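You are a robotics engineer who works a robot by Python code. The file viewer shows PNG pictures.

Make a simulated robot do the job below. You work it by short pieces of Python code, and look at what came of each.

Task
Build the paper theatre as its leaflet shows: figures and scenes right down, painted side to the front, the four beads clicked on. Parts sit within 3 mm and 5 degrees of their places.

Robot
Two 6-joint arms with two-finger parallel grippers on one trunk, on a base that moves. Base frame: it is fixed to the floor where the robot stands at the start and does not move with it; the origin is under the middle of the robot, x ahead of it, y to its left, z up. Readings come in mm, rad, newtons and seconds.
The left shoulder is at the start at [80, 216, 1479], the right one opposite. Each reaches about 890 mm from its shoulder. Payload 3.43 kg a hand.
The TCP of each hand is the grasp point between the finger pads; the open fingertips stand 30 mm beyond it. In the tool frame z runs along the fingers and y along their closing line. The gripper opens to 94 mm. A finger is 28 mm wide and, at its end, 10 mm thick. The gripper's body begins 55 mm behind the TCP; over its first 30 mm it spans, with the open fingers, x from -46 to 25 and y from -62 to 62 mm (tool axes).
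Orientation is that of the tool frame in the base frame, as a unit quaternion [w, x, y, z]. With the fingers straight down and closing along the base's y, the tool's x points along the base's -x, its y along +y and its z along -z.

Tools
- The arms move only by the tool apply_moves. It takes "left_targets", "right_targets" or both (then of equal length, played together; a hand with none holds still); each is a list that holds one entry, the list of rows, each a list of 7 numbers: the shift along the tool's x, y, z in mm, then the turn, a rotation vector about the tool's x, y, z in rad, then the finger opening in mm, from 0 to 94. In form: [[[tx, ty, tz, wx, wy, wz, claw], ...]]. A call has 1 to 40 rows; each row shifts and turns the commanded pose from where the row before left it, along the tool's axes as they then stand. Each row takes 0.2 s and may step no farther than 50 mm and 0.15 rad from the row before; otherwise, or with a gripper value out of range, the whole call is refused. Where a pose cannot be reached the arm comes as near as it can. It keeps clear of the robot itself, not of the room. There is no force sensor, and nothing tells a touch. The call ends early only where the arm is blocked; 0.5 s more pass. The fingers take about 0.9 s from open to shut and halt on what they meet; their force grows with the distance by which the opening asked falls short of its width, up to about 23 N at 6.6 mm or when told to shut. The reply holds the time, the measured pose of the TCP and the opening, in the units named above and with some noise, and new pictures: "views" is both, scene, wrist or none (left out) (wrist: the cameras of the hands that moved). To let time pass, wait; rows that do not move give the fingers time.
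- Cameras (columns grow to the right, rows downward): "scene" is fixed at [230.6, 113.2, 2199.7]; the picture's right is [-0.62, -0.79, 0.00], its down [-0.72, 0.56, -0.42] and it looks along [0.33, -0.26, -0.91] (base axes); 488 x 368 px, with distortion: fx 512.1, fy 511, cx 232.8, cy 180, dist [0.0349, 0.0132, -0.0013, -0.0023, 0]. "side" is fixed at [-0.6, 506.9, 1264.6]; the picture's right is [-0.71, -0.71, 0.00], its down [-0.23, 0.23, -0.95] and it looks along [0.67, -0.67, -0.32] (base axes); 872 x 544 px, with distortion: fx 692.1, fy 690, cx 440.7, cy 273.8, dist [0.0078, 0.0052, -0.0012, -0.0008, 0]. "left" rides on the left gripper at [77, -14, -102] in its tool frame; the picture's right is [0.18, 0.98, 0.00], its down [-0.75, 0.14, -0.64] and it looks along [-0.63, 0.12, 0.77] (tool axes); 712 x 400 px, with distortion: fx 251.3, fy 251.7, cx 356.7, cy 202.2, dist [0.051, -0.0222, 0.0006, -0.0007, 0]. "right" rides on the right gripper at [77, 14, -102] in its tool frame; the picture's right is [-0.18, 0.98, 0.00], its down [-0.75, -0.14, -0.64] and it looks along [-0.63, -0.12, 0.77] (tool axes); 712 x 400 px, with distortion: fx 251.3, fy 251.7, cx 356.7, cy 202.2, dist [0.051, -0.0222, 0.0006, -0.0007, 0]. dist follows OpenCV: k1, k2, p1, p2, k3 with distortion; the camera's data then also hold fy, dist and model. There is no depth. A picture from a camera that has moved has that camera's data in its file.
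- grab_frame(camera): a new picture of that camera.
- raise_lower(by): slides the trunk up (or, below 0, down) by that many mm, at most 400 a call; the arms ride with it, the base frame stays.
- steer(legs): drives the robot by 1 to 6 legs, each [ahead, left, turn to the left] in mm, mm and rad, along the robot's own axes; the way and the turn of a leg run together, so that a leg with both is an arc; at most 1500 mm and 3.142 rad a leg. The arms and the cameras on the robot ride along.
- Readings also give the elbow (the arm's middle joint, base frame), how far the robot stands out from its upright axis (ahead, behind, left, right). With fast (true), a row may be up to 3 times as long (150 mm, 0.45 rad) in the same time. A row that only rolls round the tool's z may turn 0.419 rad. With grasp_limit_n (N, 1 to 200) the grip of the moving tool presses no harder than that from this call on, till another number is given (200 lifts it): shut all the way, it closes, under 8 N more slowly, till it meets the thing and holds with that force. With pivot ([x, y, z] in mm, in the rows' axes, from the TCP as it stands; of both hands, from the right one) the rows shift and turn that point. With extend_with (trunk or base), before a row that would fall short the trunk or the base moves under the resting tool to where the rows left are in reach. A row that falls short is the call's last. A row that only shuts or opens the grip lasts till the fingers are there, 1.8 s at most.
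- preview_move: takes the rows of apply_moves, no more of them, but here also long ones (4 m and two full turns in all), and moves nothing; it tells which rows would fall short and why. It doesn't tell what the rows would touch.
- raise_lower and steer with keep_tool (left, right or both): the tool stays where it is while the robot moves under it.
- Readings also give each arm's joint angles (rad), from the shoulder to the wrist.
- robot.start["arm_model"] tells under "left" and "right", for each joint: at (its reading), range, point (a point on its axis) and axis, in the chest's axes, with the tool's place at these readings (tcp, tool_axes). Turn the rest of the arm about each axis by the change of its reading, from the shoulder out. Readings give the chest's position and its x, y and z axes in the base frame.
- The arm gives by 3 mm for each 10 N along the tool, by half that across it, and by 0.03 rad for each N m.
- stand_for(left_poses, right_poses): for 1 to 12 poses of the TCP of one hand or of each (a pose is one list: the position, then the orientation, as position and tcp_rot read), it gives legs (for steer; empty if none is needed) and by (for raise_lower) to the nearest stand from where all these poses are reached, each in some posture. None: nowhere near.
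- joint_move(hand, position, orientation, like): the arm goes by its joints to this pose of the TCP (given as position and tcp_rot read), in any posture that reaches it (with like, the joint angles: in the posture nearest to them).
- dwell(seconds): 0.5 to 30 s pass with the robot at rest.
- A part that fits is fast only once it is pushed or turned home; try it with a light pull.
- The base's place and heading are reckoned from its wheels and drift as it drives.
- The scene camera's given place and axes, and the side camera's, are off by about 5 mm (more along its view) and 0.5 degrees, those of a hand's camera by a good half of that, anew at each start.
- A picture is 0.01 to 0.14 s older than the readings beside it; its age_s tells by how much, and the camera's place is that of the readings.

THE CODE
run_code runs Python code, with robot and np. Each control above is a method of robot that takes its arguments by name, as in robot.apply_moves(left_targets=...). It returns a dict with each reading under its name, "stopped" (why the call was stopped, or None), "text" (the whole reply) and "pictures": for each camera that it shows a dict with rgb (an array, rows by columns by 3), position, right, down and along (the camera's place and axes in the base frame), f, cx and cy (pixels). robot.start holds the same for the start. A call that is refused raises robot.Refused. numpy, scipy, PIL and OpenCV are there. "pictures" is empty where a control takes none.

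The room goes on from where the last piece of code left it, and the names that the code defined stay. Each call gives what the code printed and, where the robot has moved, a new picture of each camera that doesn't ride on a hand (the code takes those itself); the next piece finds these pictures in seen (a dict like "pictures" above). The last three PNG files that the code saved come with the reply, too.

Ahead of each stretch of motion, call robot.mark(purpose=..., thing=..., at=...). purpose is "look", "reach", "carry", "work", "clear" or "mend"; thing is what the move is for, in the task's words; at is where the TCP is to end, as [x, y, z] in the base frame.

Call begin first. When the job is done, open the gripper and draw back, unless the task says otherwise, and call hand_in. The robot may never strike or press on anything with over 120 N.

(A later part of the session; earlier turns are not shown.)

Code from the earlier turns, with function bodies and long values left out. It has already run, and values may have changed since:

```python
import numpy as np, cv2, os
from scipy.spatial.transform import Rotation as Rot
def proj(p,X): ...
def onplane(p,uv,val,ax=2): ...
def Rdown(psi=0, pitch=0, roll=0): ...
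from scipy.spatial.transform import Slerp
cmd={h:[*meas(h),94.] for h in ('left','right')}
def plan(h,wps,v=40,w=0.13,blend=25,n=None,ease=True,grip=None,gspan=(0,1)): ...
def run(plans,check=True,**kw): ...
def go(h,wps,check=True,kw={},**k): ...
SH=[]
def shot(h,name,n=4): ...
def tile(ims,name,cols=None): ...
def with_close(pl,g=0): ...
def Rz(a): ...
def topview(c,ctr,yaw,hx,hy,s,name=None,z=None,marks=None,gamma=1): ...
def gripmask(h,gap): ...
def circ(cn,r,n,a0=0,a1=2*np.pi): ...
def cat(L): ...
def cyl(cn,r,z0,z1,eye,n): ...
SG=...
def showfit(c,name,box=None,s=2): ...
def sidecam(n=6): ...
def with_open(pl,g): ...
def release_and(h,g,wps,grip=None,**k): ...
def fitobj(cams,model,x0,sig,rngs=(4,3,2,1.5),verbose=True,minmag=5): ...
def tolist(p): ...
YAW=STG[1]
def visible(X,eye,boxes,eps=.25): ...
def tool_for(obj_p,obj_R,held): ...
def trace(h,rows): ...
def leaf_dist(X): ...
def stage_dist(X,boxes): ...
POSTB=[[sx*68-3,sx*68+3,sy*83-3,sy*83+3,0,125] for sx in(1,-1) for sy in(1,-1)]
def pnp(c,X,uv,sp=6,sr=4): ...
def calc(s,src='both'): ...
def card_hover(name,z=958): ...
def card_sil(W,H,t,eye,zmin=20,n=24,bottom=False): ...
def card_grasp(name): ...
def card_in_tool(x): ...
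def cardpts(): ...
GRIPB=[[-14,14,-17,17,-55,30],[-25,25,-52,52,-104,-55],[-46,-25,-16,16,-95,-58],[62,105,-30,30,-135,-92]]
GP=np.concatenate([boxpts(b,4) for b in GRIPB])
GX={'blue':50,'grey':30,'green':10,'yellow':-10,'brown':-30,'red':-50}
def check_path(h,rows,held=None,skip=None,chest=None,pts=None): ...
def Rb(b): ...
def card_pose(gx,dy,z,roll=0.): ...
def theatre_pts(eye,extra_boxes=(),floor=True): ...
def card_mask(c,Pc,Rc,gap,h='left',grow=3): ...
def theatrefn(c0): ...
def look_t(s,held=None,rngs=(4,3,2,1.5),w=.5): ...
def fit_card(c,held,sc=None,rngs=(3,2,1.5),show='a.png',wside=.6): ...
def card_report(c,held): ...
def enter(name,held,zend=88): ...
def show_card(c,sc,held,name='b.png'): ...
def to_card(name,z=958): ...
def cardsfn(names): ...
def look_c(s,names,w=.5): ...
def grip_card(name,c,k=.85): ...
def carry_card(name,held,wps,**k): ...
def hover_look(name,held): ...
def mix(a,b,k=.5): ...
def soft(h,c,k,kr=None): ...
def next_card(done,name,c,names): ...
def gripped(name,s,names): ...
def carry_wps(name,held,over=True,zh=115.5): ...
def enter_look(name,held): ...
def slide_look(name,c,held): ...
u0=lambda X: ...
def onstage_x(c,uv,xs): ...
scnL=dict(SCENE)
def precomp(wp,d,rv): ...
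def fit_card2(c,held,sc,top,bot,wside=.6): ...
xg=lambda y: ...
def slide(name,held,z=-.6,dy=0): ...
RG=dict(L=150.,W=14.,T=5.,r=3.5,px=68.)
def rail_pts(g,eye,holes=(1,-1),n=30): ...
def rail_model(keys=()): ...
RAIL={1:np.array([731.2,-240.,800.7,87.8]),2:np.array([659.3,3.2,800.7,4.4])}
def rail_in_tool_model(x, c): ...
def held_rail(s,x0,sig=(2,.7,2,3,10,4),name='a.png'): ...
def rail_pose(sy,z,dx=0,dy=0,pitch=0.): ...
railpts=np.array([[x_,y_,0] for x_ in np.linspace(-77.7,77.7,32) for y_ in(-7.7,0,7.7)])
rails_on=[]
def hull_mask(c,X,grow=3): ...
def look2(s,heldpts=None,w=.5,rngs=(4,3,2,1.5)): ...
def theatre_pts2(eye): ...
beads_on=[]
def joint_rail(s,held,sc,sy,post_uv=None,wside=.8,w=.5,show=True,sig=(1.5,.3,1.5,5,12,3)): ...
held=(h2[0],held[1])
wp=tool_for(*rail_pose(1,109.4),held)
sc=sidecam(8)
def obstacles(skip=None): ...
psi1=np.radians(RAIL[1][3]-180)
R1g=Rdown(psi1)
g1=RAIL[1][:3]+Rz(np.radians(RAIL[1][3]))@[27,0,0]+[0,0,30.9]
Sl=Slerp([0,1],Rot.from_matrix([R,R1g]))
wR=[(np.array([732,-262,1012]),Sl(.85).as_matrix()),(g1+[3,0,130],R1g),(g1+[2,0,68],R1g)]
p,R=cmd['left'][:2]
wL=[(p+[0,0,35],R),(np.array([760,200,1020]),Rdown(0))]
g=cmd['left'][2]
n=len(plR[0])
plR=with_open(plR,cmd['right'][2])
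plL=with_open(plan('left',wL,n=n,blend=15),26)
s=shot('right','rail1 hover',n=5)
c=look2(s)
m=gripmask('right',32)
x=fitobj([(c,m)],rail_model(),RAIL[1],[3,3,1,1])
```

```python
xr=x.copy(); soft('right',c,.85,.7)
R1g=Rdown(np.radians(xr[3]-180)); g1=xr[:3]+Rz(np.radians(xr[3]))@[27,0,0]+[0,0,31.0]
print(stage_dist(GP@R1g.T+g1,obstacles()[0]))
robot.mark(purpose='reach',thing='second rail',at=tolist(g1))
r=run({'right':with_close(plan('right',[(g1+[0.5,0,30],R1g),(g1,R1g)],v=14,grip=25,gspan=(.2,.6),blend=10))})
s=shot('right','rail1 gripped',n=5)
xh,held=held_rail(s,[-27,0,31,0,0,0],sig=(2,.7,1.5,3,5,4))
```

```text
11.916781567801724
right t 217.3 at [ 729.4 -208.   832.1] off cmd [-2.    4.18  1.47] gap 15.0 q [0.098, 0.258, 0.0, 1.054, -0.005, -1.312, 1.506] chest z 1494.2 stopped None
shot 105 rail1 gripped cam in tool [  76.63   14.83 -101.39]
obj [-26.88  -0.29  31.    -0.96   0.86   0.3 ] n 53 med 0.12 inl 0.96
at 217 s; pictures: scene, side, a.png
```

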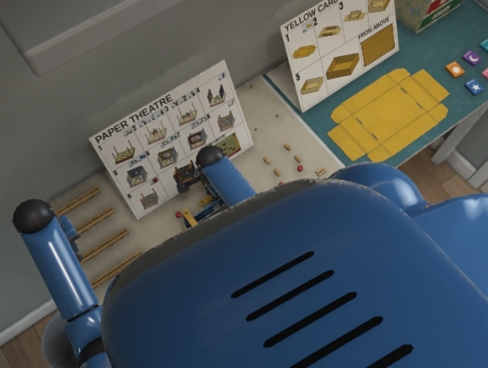

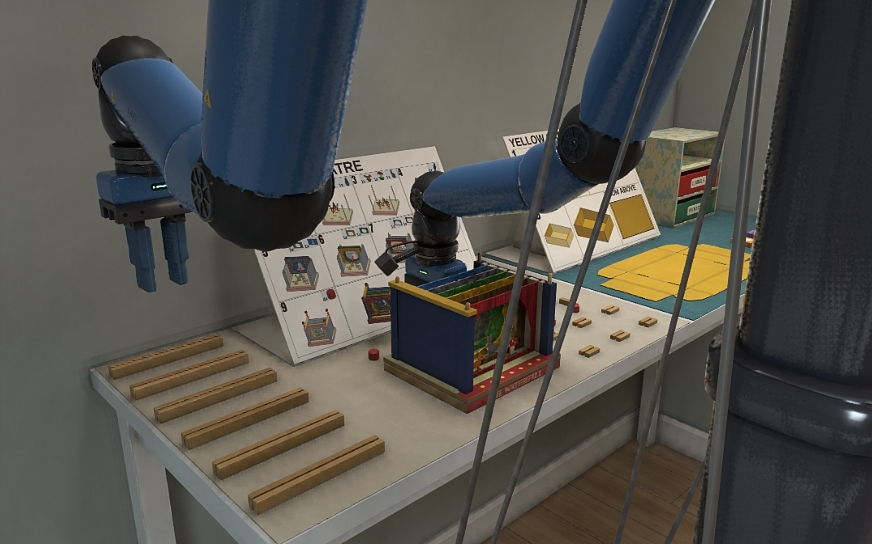

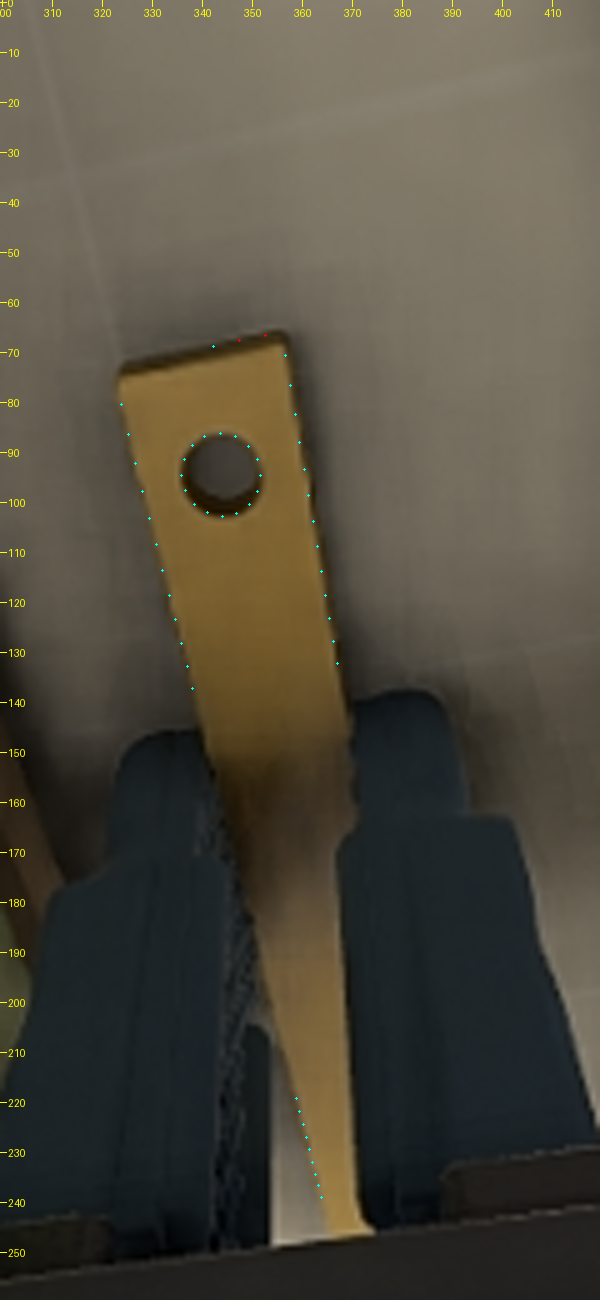

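```python
held=(np.array([-26.9,-.2,31.0]),np.diag([-1.,1,-1]))
c1=calc(s); cmd['right'][0]=cmd['right'][0]+.4*(c1['tool'][0]-cmd['right'][0])
hv=tool_for(*rail_pose(-1,133),held); p,R=cmd['right'][:2]; Sl=Slerp([0,1],Rot.from_matrix([R,hv[1]]))
wps=[(p+[1,0,100],R),(p+[-3,-2,170],Sl(.1).as_matrix()),(hv[0]+[8,3,14],Sl(.93).as_matrix()),hv]
pl=plan('right',wps,v=38,w=.14,blend=22); check_path('right',pl[0],held,pts=railpts)
for p_,R_ in trace('right',pl[0]): print(p_,round(float(stage_dist((railpts@held[1].T+held[0])@R_.T+p_,obstacles()[0])),1),round(float(stage_dist(GP@R_.T+p_,obstacles()[0])),1))
robot.mark(purpose='carry',thing='second rail',at=tolist(hv[0])); r=run({'right':pl})
s=shot('right','rail1 over posts',n=6); sc=sidecam(10); c,h2=joint_rail(s,held,sc,-1)
```

```text
q6 [1.38 1.5  1.62 1.73 1.82 1.87 1.89 1.9  1.91 1.91 1.92 1.92 1.92 1.92 1.91 1.9  1.88]
d max 614.3125528306281
held theatre 8 (row 16, end 8) scenes 999 leaflet 56
hand theatre 13 (row 0, end 24) scenes 999 leaflet 48
[ 731.44 -212.69  850.24] 27.6 13.0
[ 731.79 -212.69  885.76] 35.1 18.9
[ 732.03 -212.74  921.28] 35.3 36.0
[ 730.75 -213.44  956.75] 36.6 36.8
[ 728.46 -214.45  985.71] 42.3 41.1
[ 720.   -217.05  997.67] 41.8 38.4
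[ 704.5  -221.59 1000.58] 33.3 30.4
[ 691.02 -225.51 1000.51] 26.4 26.0
[ 677.53 -229.43 1000.44] 22.7 24.8
[ 664.05 -233.35 1000.37] 22.4 26.3
[ 650.56 -237.27 1000.3 ] 22.3 30.2
[ 637.07 -241.18 1000.23] 22.2 36.6
[ 623.59 -245.1  1000.16] 22.2 38.0
[ 608.11 -249.61  999.91] 21.9 37.7
[ 593.89 -253.88  996.97] 19.0 34.8
[ 588.49 -255.7   991.8 ] 13.8 29.6
[ 585.17 -256.94  986.  ] 8.0 23.8
right t 221.3 at [ 583.6 -252.1  988.6] off cmd [-1.57  4.84  2.6 ] gap 15.0 q [0.297, -0.168, 0.0, 2.051, -0.003, -1.88, -0.272] chest z 1495.1 stopped None
shot 106 rail1 over posts cam in tool [  79.5    14.4  -102.02]
held [-26.33  -0.17  29.74] [-2.28  5.74 -0.9 ] minus cmd [-2.2   2.5   0.23] [-7.63 -0.52 -1.56] minus reading [ 0.69 -2.35 -2.4 ] med 0.177756801480826 0.17718382492049017
holes (bottom) minus posts [array([ -2.74,   2.44, 134.85]), array([ -2.74,   2.1 , 134.17])] rot [-9.75  5.28 -2.49]
at 221 s; pictures: scene, side, a.png, b.png
```

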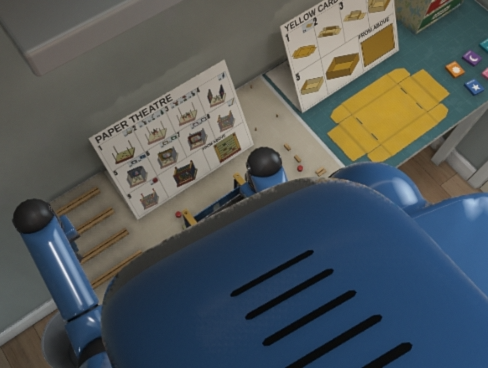

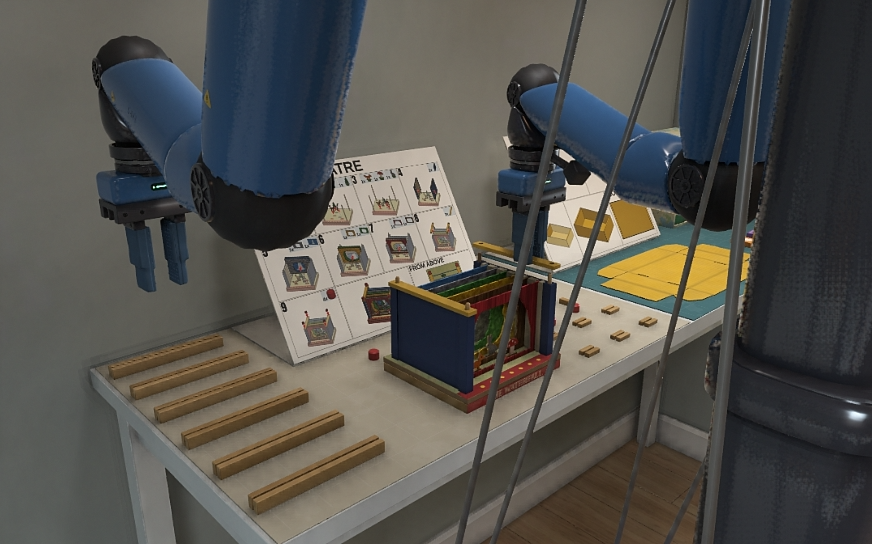

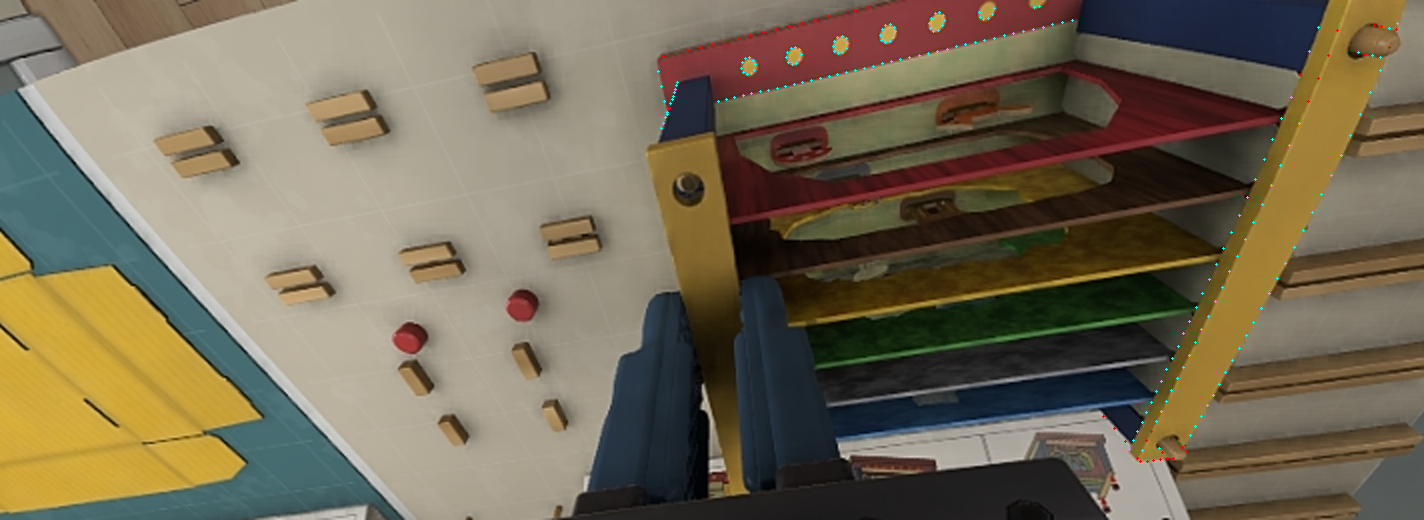

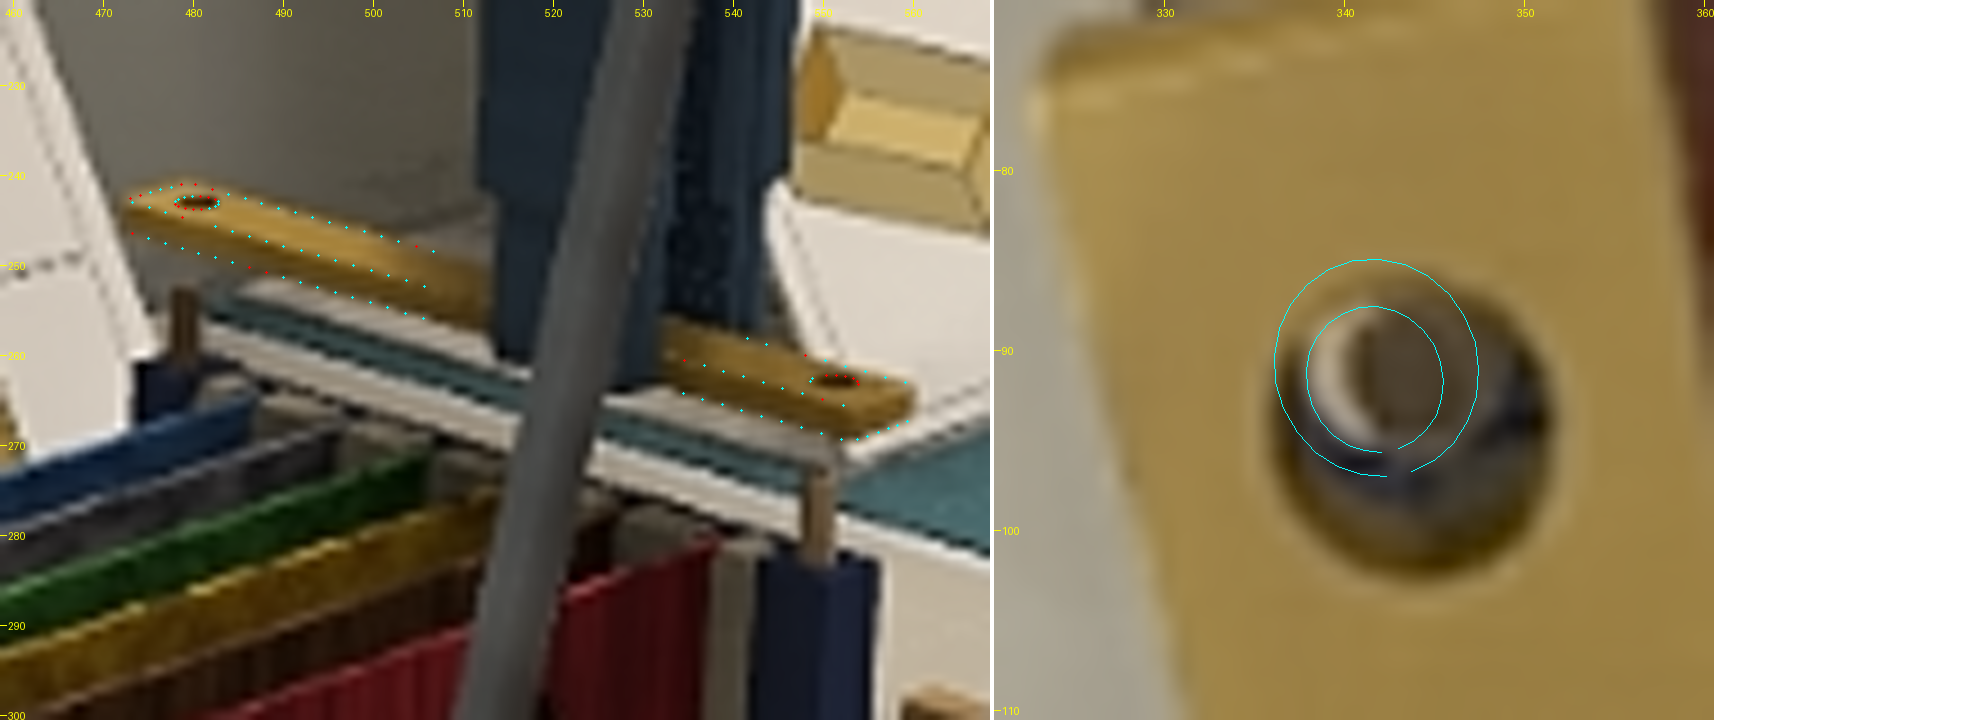

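```python
RO={1:np.array([.2,.7,.2]),-1:np.zeros(3)}
def theatre_pts2(eye):
    eb=[[GX[k]-1,GX[k]+1,-83,83,0,107.6] for k in GX]+[[-77.7+RO[sy][0],77.7+RO[sy][0],sy*82.9-7.7+RO[sy][1],sy*82.9+7.7+RO[sy][1],110.2,115.7] for sy in rails_on]
    eb+=[[sx*67.9-6,sx*67.9+6,sy*82.9-6,sy*82.9+6,115,128] for sx,sy in beads_on]
    X,T=theatre_pts(eye,eb); L=[(X,T)]
    for sx in(1,-1):
        for sy in(1,-1):
            if (sx,sy) not in beads_on: L.append(cyl([sx*67.9,sy*82.9],3,116.5 if sy in rails_on else 112,122.,eye,4))
    for sy in rails_on:
        o=np.array([0,sy*82.9,110.2])+RO[sy]; Xr,Tr=rail_pts(RG,eye-o,holes=()); L.append((Xr+o,Tr))
    X,T=cat(L); B=[[-75,75,76.9,87.8,0,110.2],[-75,75,-87.8,-76.9,0,110.2]]+eb; v=visible(X,eye,B,.4); return X[v],T[v]
c,h2=joint_rail(s,held,sc,-1,np.array([343.3,90.5]),sig=(1,.3,1,5,8,3))
```

```text
held [-26.59  -0.27  30.64] [-2.09  4.57 -1.14] minus cmd [-2.01  1.71  0.86] [-2.97  0.34  0.53] minus reading [ 0.86 -3.15 -1.77] med 0.22774106659050156 0.20346724469049154
holes (bottom) minus posts [array([ -2.33,   1.6 , 134.55]), array([ -2.33,   1.52, 133.89])] rot [-4.94  4.96 -0.61]
at 221 s; pictures: a.png, b.png
```

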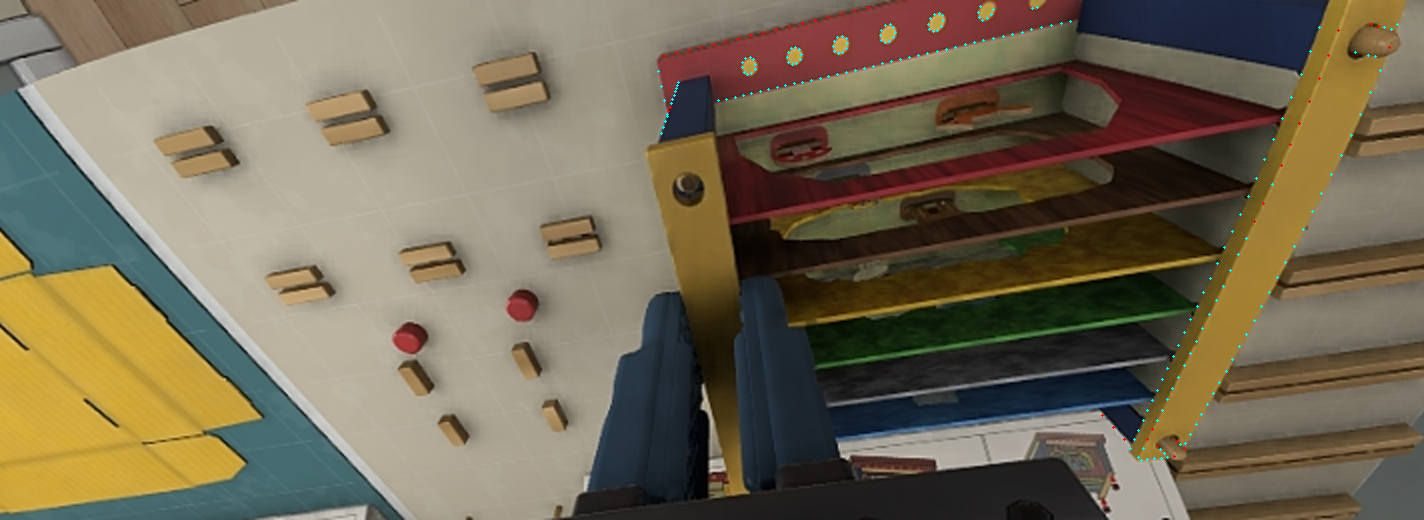

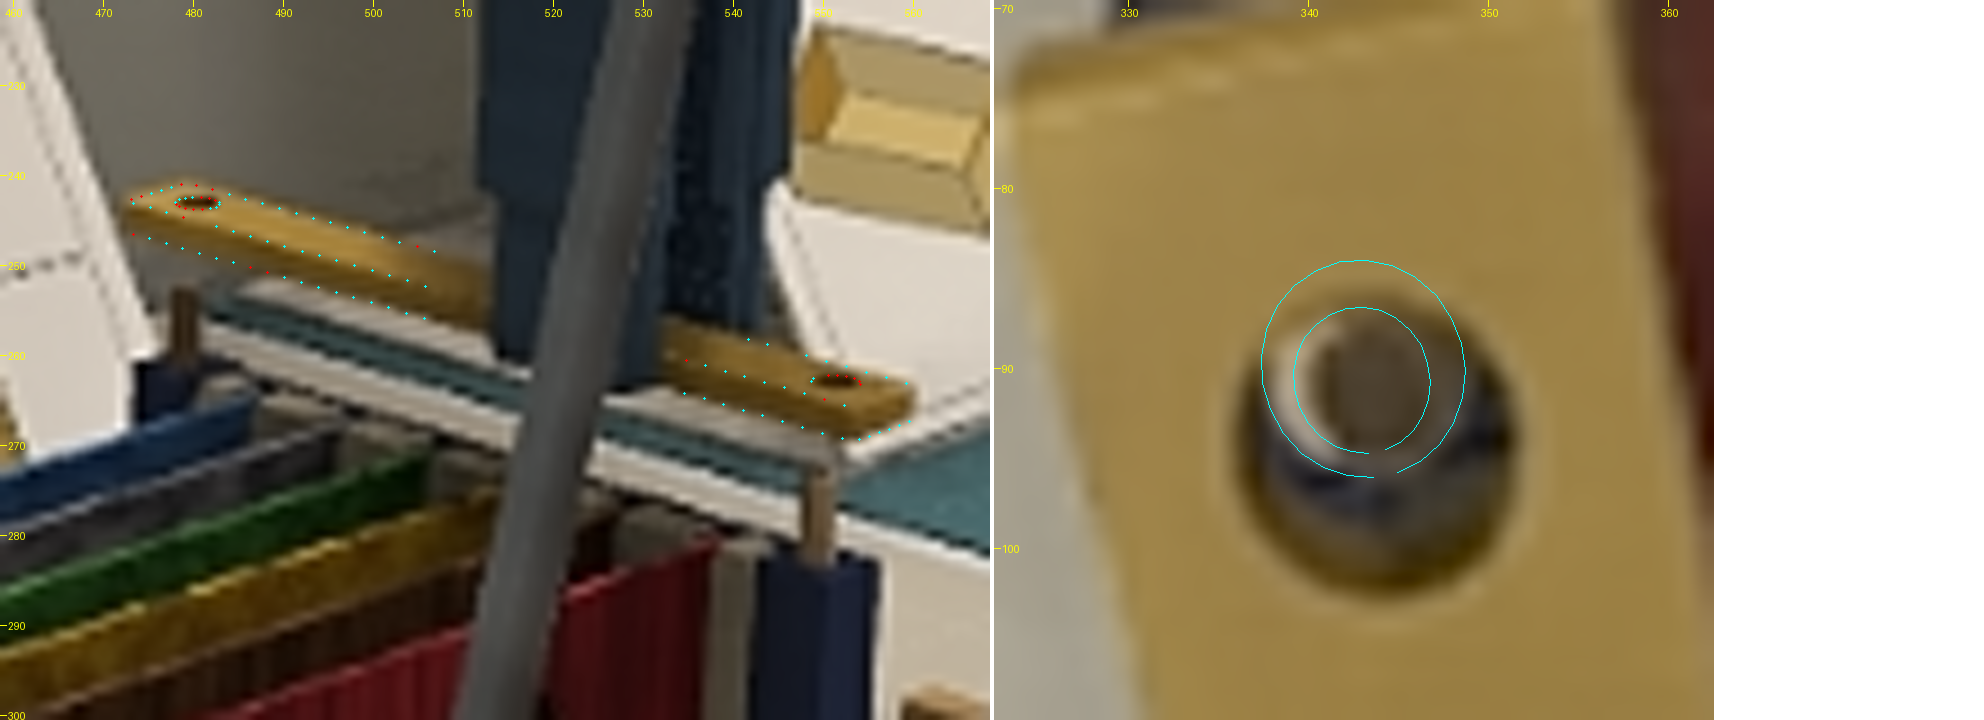

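```python
held=(h2[0],held[1]); soft('right',c,.85,.7)
wps=[tool_for(*rail_pose(-1,128.5),held),tool_for(*rail_pose(-1,120),held)]
robot.mark(purpose='carry',thing='second rail',at=tolist(wps[-1][0])); go('right',wps,v=3.5,blend=2)
s=shot('right','rail1 entering',n=5); sc=sidecam(8); c,h2=joint_rail(s,held,sc,-1,sig=(1,.3,1,5,8,3))
```

```text
right t 222.7 at [ 585.  -253.9  973. ] off cmd [-0.49  2.98  0.36] gap 15.0 q [0.302, -0.168, 0.0, 2.002, -0.003, -1.831, -0.279] chest z 1495.0 stopped None
shot 107 rail1 entering cam in tool [  77.91   14.54 -101.72]
held [-26.57  -0.25  30.66] [-0.71  5.89  0.15] minus cmd [-0.63  0.54 -0.24] [-10.78  -1.3   -2.49] minus reading [ 0.31 -2.51 -0.49] med 0.1807199223923127 0.18731813717370333
holes (bottom) minus posts [array([ -0.6 ,   0.33, 120.07]), array([ -0.6 ,   0.01, 119.49])] rot [-11.32   4.6   -2.37]
at 223 s; pictures: scene, side, a.png, b.png
```

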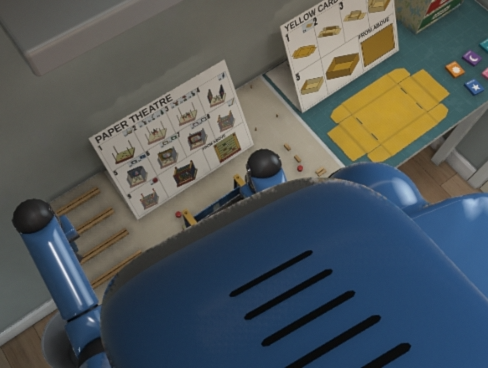

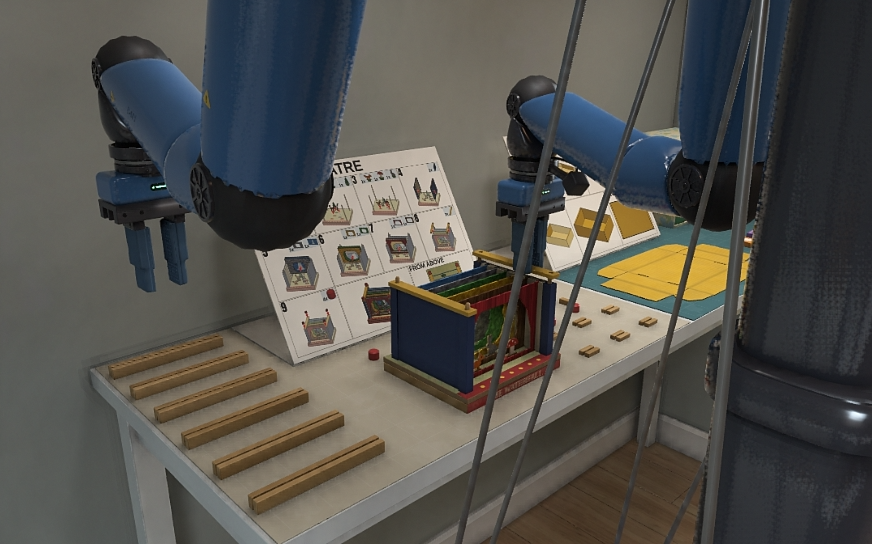

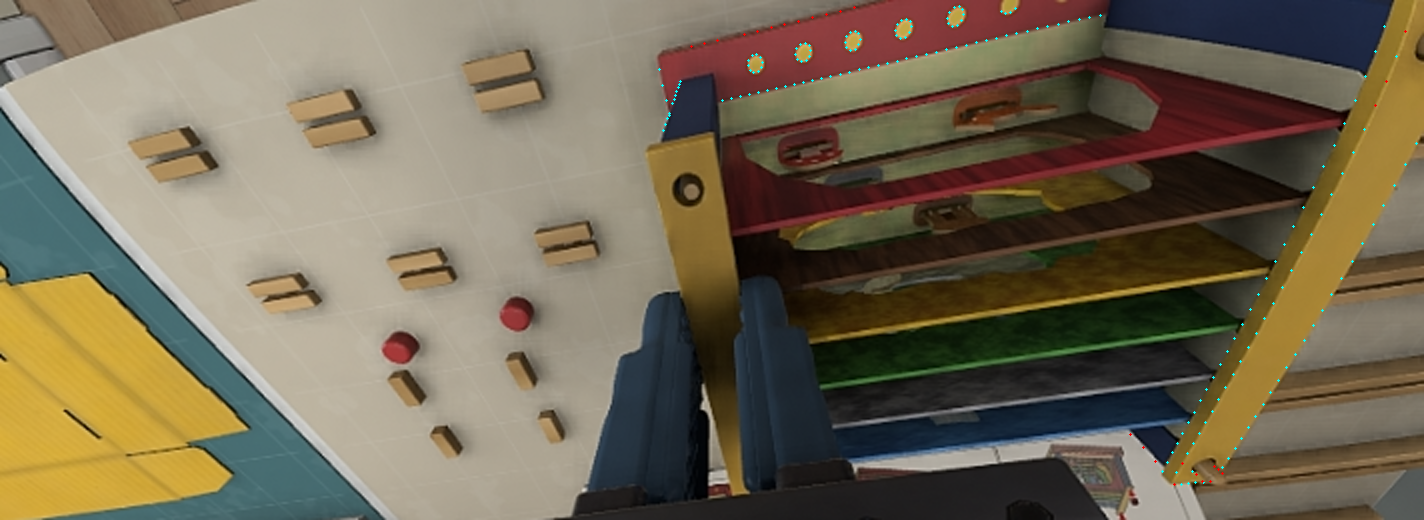

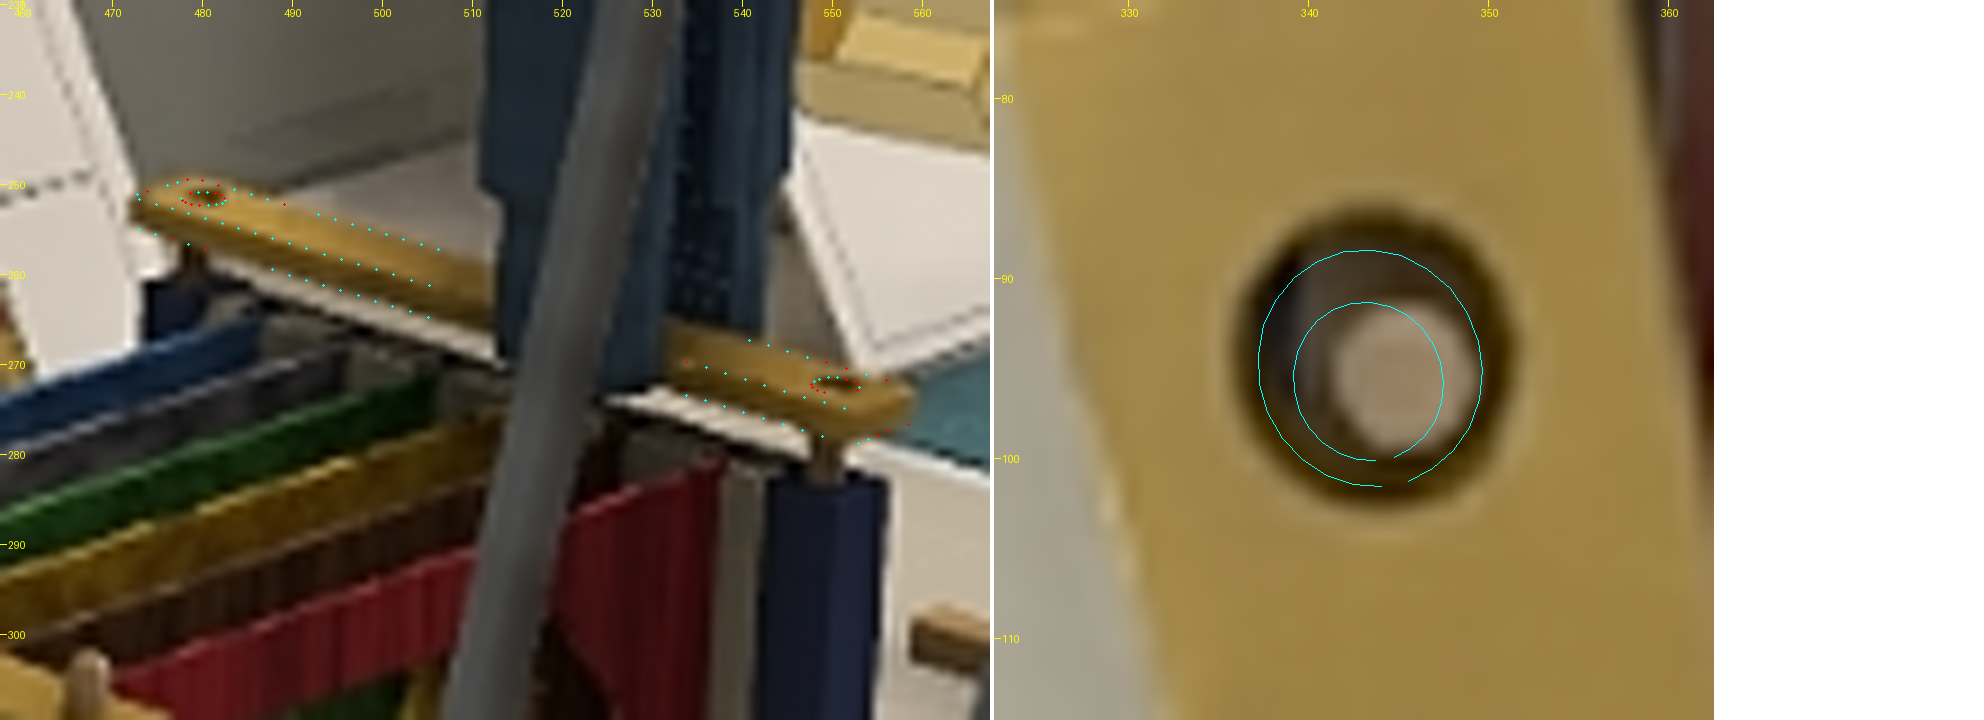

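```python
c,h2=joint_rail(s,held,sc,-1,np.array([345.1,95.2]),sig=(1,.3,1,5,8,3),show=False)
soft('right',c,.6,.5)
wp=tool_for(*rail_pose(-1,109.4),held)
robot.mark(purpose='carry',thing='second rail',at=tolist(wp[0])); go('right',[wp],v=4)
s=shot('right','rail1 down',n=5); sc=sidecam(8); c,h2=joint_rail(s,held,sc,-1,sig=(1,.3,1,5,8,3))
```

```text
held [-26.54  -0.23  30.54] [-1.49  5.75  0.35] minus cmd [-0.48 -0.39 -0.66] [-4.4  -0.84 -1.62] minus reading [ 0.44 -3.45 -0.91] med 0.22496137154999954 0.1894499205527296
holes (bottom) minus posts [array([ -0.5 ,  -0.44, 119.79]), array([ -0.5 ,  -0.61, 119.14])] rot [-5.73  4.95 -1.29]
right t 223.8 at [ 585.1 -255.   964.5] off cmd [-0.39  1.88  2.46] gap 15.0 q [0.304, -0.168, 0.0, 1.972, 0.0, -1.801, -0.278] chest z 1495.6 stopped None
shot 108 rail1 down cam in tool [  76.53   15.87 -101.24]
held [-26.63  -0.3   31.02] [-0.1   3.4  -0.58] minus cmd [0.   0.75 1.08] [-6.72 -1.51 -2.37] minus reading [ 0.23 -1.97 -0.96] med 0.18294401310856512 0.15367749532273745
holes (bottom) minus posts [array([  0.1 ,   0.65, 110.26]), array([  0.1 ,   0.25, 110.03])] rot [-6.72  1.89 -2.96]
at 224 s; pictures: scene, side, a.png, b.png
```

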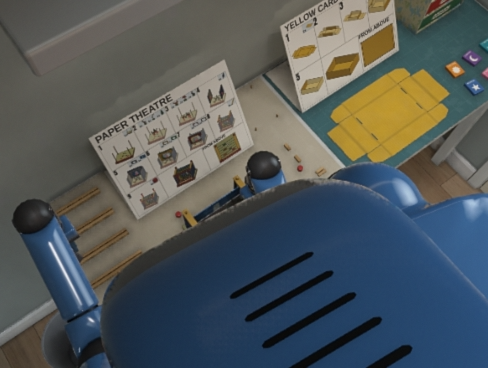

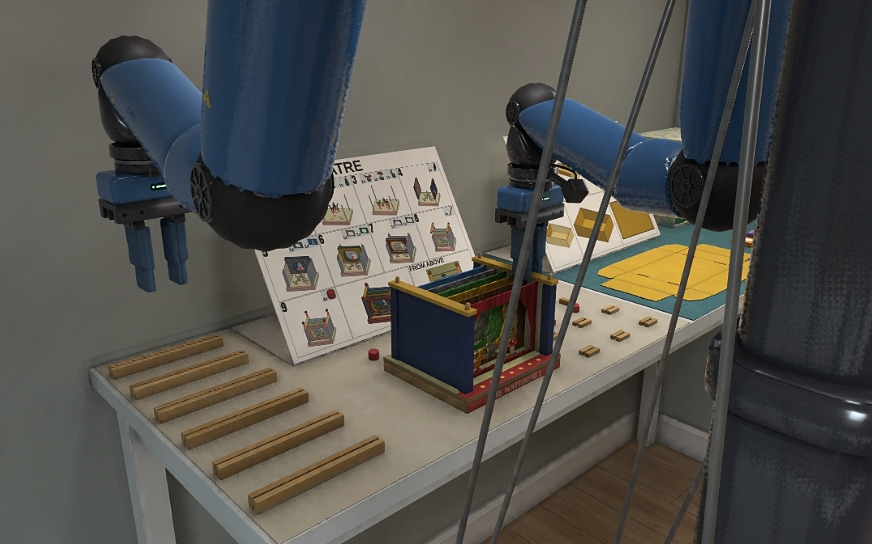

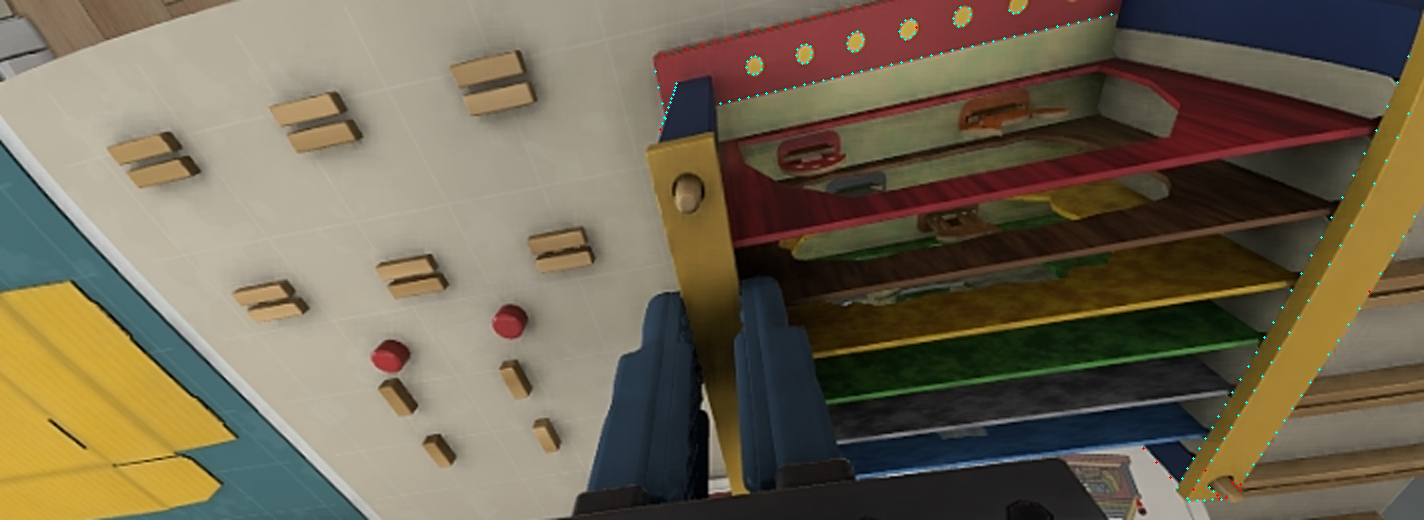

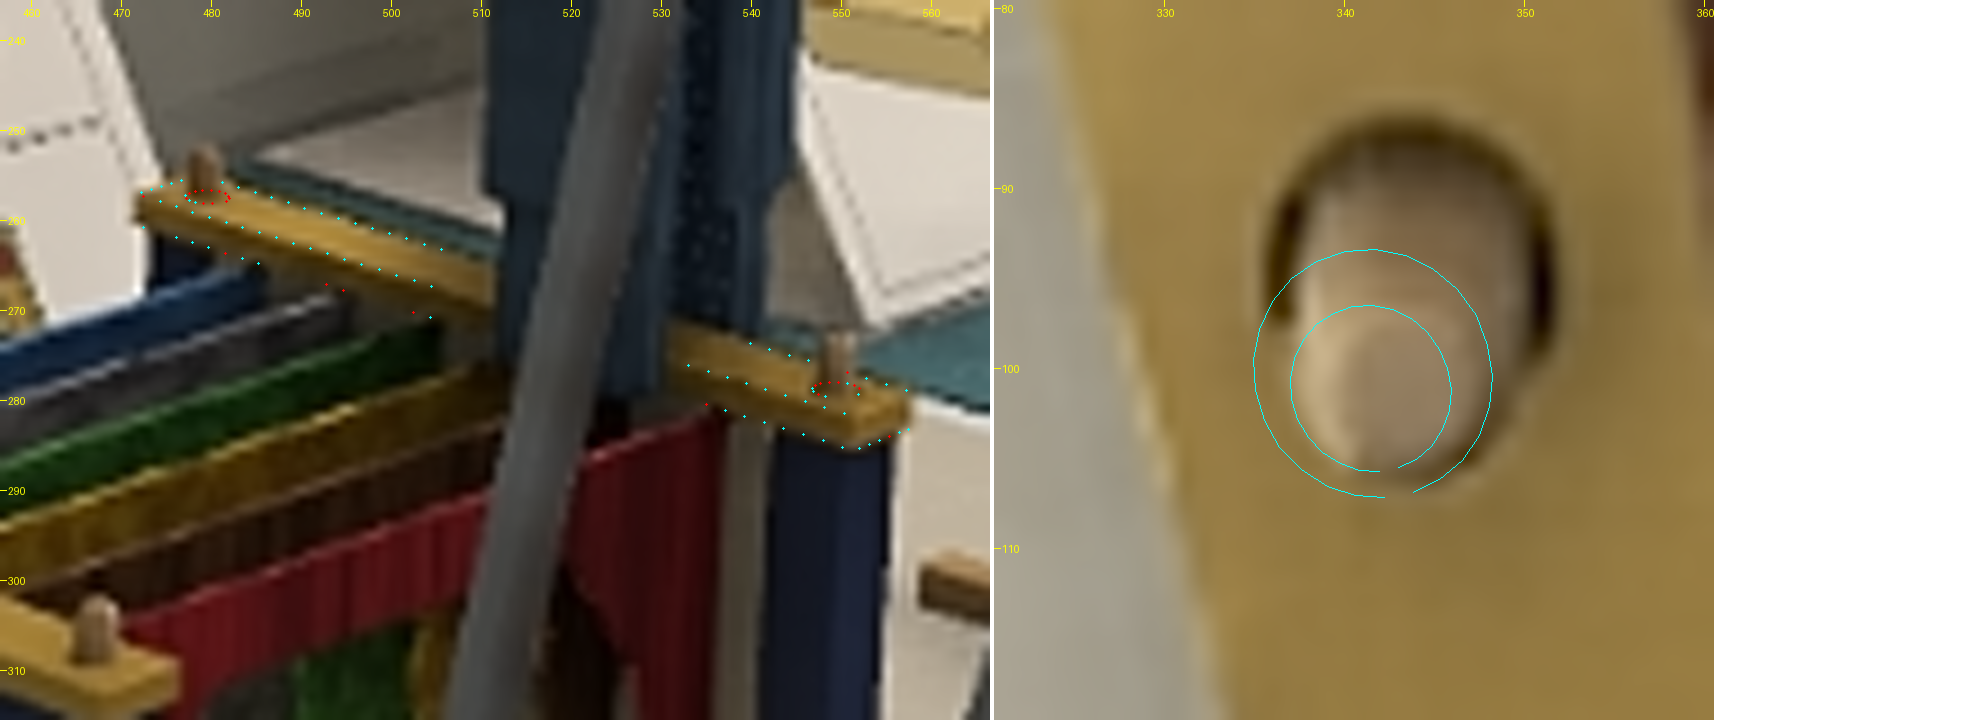

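```python
cR1=c; RO[-1]=np.array([0.,0.,0.])
BG=dict(r=7.5,H=12.)
def bead_pts(g,eye,inner=True,n=20):
    """origin bottom centre"""
    a=np.arctan2(eye[1],eye[0]); r,H=g['r'],g['H']; L=[circ([0,0,H],r,n,a+np.pi/2+.1,a+1.5*np.pi-.1),circ([0,0,0],r,n,a-np.pi/2+.15,a+np.pi/2-.15)]
    L.append(cyl([0,0,0],r,1.5,H-1.5,eye,5)); return cat(L)
def bead_model(keys=()):
    def f(x,c):
        g=dict(BG); g.update(dict(zip(keys,x[3:]))); X,T=bead_pts(g,c['position']-x[:3]); return X+x[:3],T
    return f
sc=sidecam(12)
cams=[(sc,None)]+[(SH[i]['vis'],None) for i in(70,76,81,88,99)]
x=fitobj(cams,bead_model(('r','H')),[743.6,-93.6,800.7,7.5,12],[2,2,.3,1,2]); B1=x
ims=[]
for cc,_ in cams:
    u=proj(cc,x[:3]+[0,0,6])[0].astype(int); ims.append(showfit(cc,None,(u[0]-20,u[1]-20,u[0]+20,u[1]+20),8))
tile(ims,'a.png',cols=3)
topview(SH[108]['vis'],[640,-400,806],0,110,130,5,'b.png')
print([onplane(SH[108]['vis'],uv,806.7) for uv in((254.7,160.7),(195,178))])
print(onplane(scnL,(253.5,196.3),810),onplane(scnL,(281,185),810))
```

```text
obj [742.99 -94.9  800.56   8.33  10.56] n 300 med 0.18 inl 0.79
[array([ 631.65, -389.91,  806.7 ]), array([ 639.1 , -471.22,  806.7 ])]
[ 652.42 -300.53  810.  ] [ 631.11 -387.85  810.  ]
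at 224 s; pictures: a.png, b.png
```

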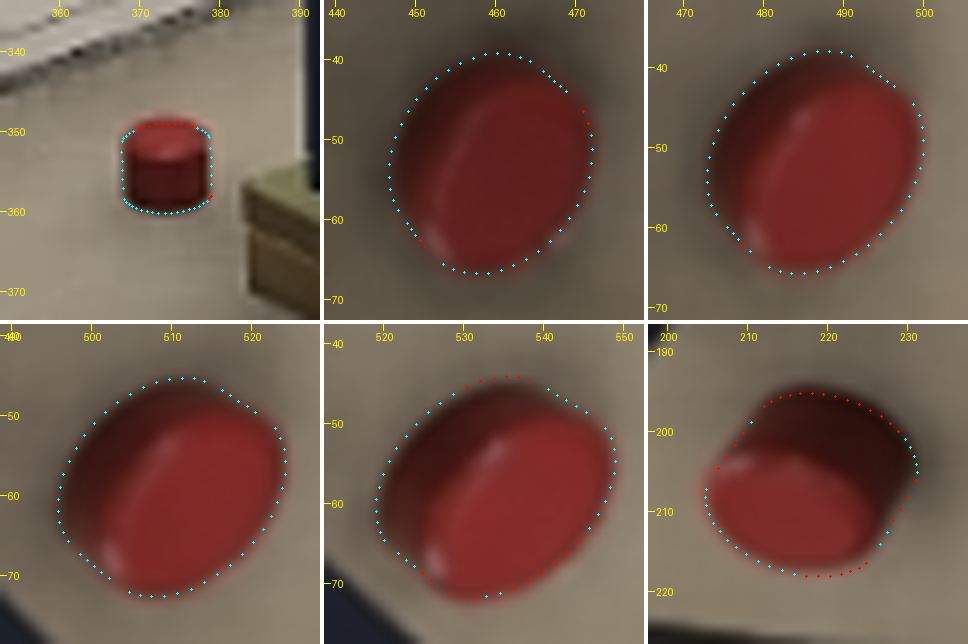

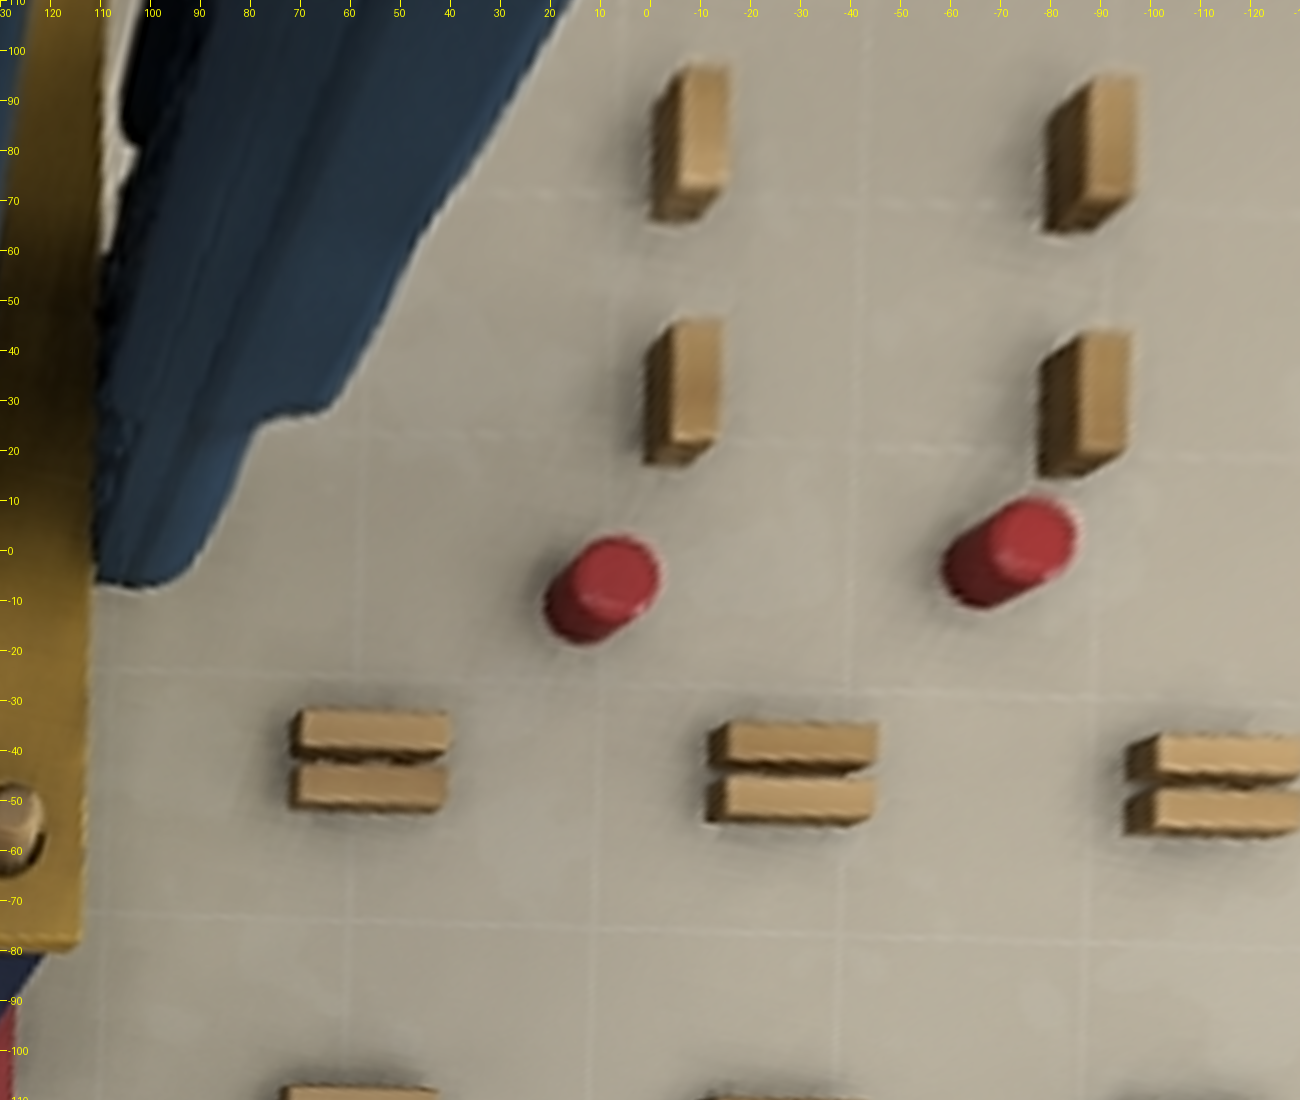

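```python
BG.update(r=8.15,H=11.2)
BEAD={1:np.array([743.,-94.9,800.7]),2:np.array([652.,-301.,800.7]),3:np.array([631.5,-389.5,800.7]),4:np.array([639.,-471.,800.7])}
def Rbead(psi,lean): return Rz(YAW+np.radians(psi))@Rdown(0,np.radians(lean))
def bead_grasp(b,psi,lean,off=4.,clr=1.5):
    """TCP that has the bead's axis 'off' towards the camera side at the finger ends, the lowest finger corner 'clr' over the bead's foot"""
    R=Rbead(psi,lean); l=np.radians(lean); e=Rz(YAW+np.radians(psi))@[-1,0,0]
    tip=b-e*off+[0,0,clr+12*abs(np.sin(l))]; return tip-30*R[:,2],R
soft('right',cR1,.5,.4); rails_on.append(-1)
g3=bead_grasp(BEAD[3],0,0); p,R=cmd['right'][:2]
wps=[(p+[0,0,30],R),(np.array([622,-362,975]),g3[1]),(g3[0]+[0,0,32],g3[1])]
g=cmd['right'][2]; cmd['right'][2]=26; pl=plan('right',wps,grip=32,gspan=(.3,.6),blend=18); cmd['right'][2]=g
for p_,R_ in trace('right',pl[0]): print(p_,round(float(stage_dist(GP@R_.T+p_,obstacles()[0])),1))
robot.mark(purpose='reach',thing='bead',at=tolist(wps[-1][0]))
r=release_and('right',26,wps,grip=32,gspan=(.3,.6),blend=18)
s=shot('right','bead3 hover',n=5); c=look2(s); showfit(c,'a.png',(0,0,712,300),2)
x=fitobj([(c,gripmask('right',32))],bead_model(('r','H')),[*BEAD[3],8.15,11.2],[3,3,.3,.5,.7],rngs=(5,4,3,2,1.5)); u=proj(c,x[:3]+[0,0,6])[0].astype(int); showfit(c,'b.png',(u[0]-45,u[1]-35,u[0]+45,u[1]+45),9)
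```

```text
[ 585.71 -257.13  982.69] 15.0
[ 595.23 -284.64  987.89] 20.3
[ 607.76 -320.85  981.86] 40.9
[ 619.83 -355.51  974.01] 73.0
[ 625.93 -370.05  942.71] 79.4
[ 630.49 -379.36  905.32] 65.3
[ 633.9  -386.35  877.28] 68.1
[ 635.5  -389.61  864.2 ] 71.4
right t 226.5 at [ 635.3 -388.7  861.9] off cmd [-0.2   0.91 -2.3 ] gap 32.4 q [0.593, 0.141, 0.0, 1.312, 0.003, -1.459, -0.569] chest z 1494.8 stopped None
shot 109 bead3 hover cam in tool [  78.92   15.05 -102.86]
fit d [-1.4  -0.66 -0.51 -0.09  4.9  -1.45] n 36 med err 0.13 inl 0.89
  TCP [  25.38 -216.81   39.93] minus cmd [-1.62 -2.86 -2.27] [3.16 6.41 1.7 ] minus reading [-0.63 -4.05 -0.5 ]
obj [ 630.82 -390.54  800.7     8.23   11.27] n 49 med 0.07 inl 0.92
at 226 s; pictures: scene, side, a.png, b.png
```

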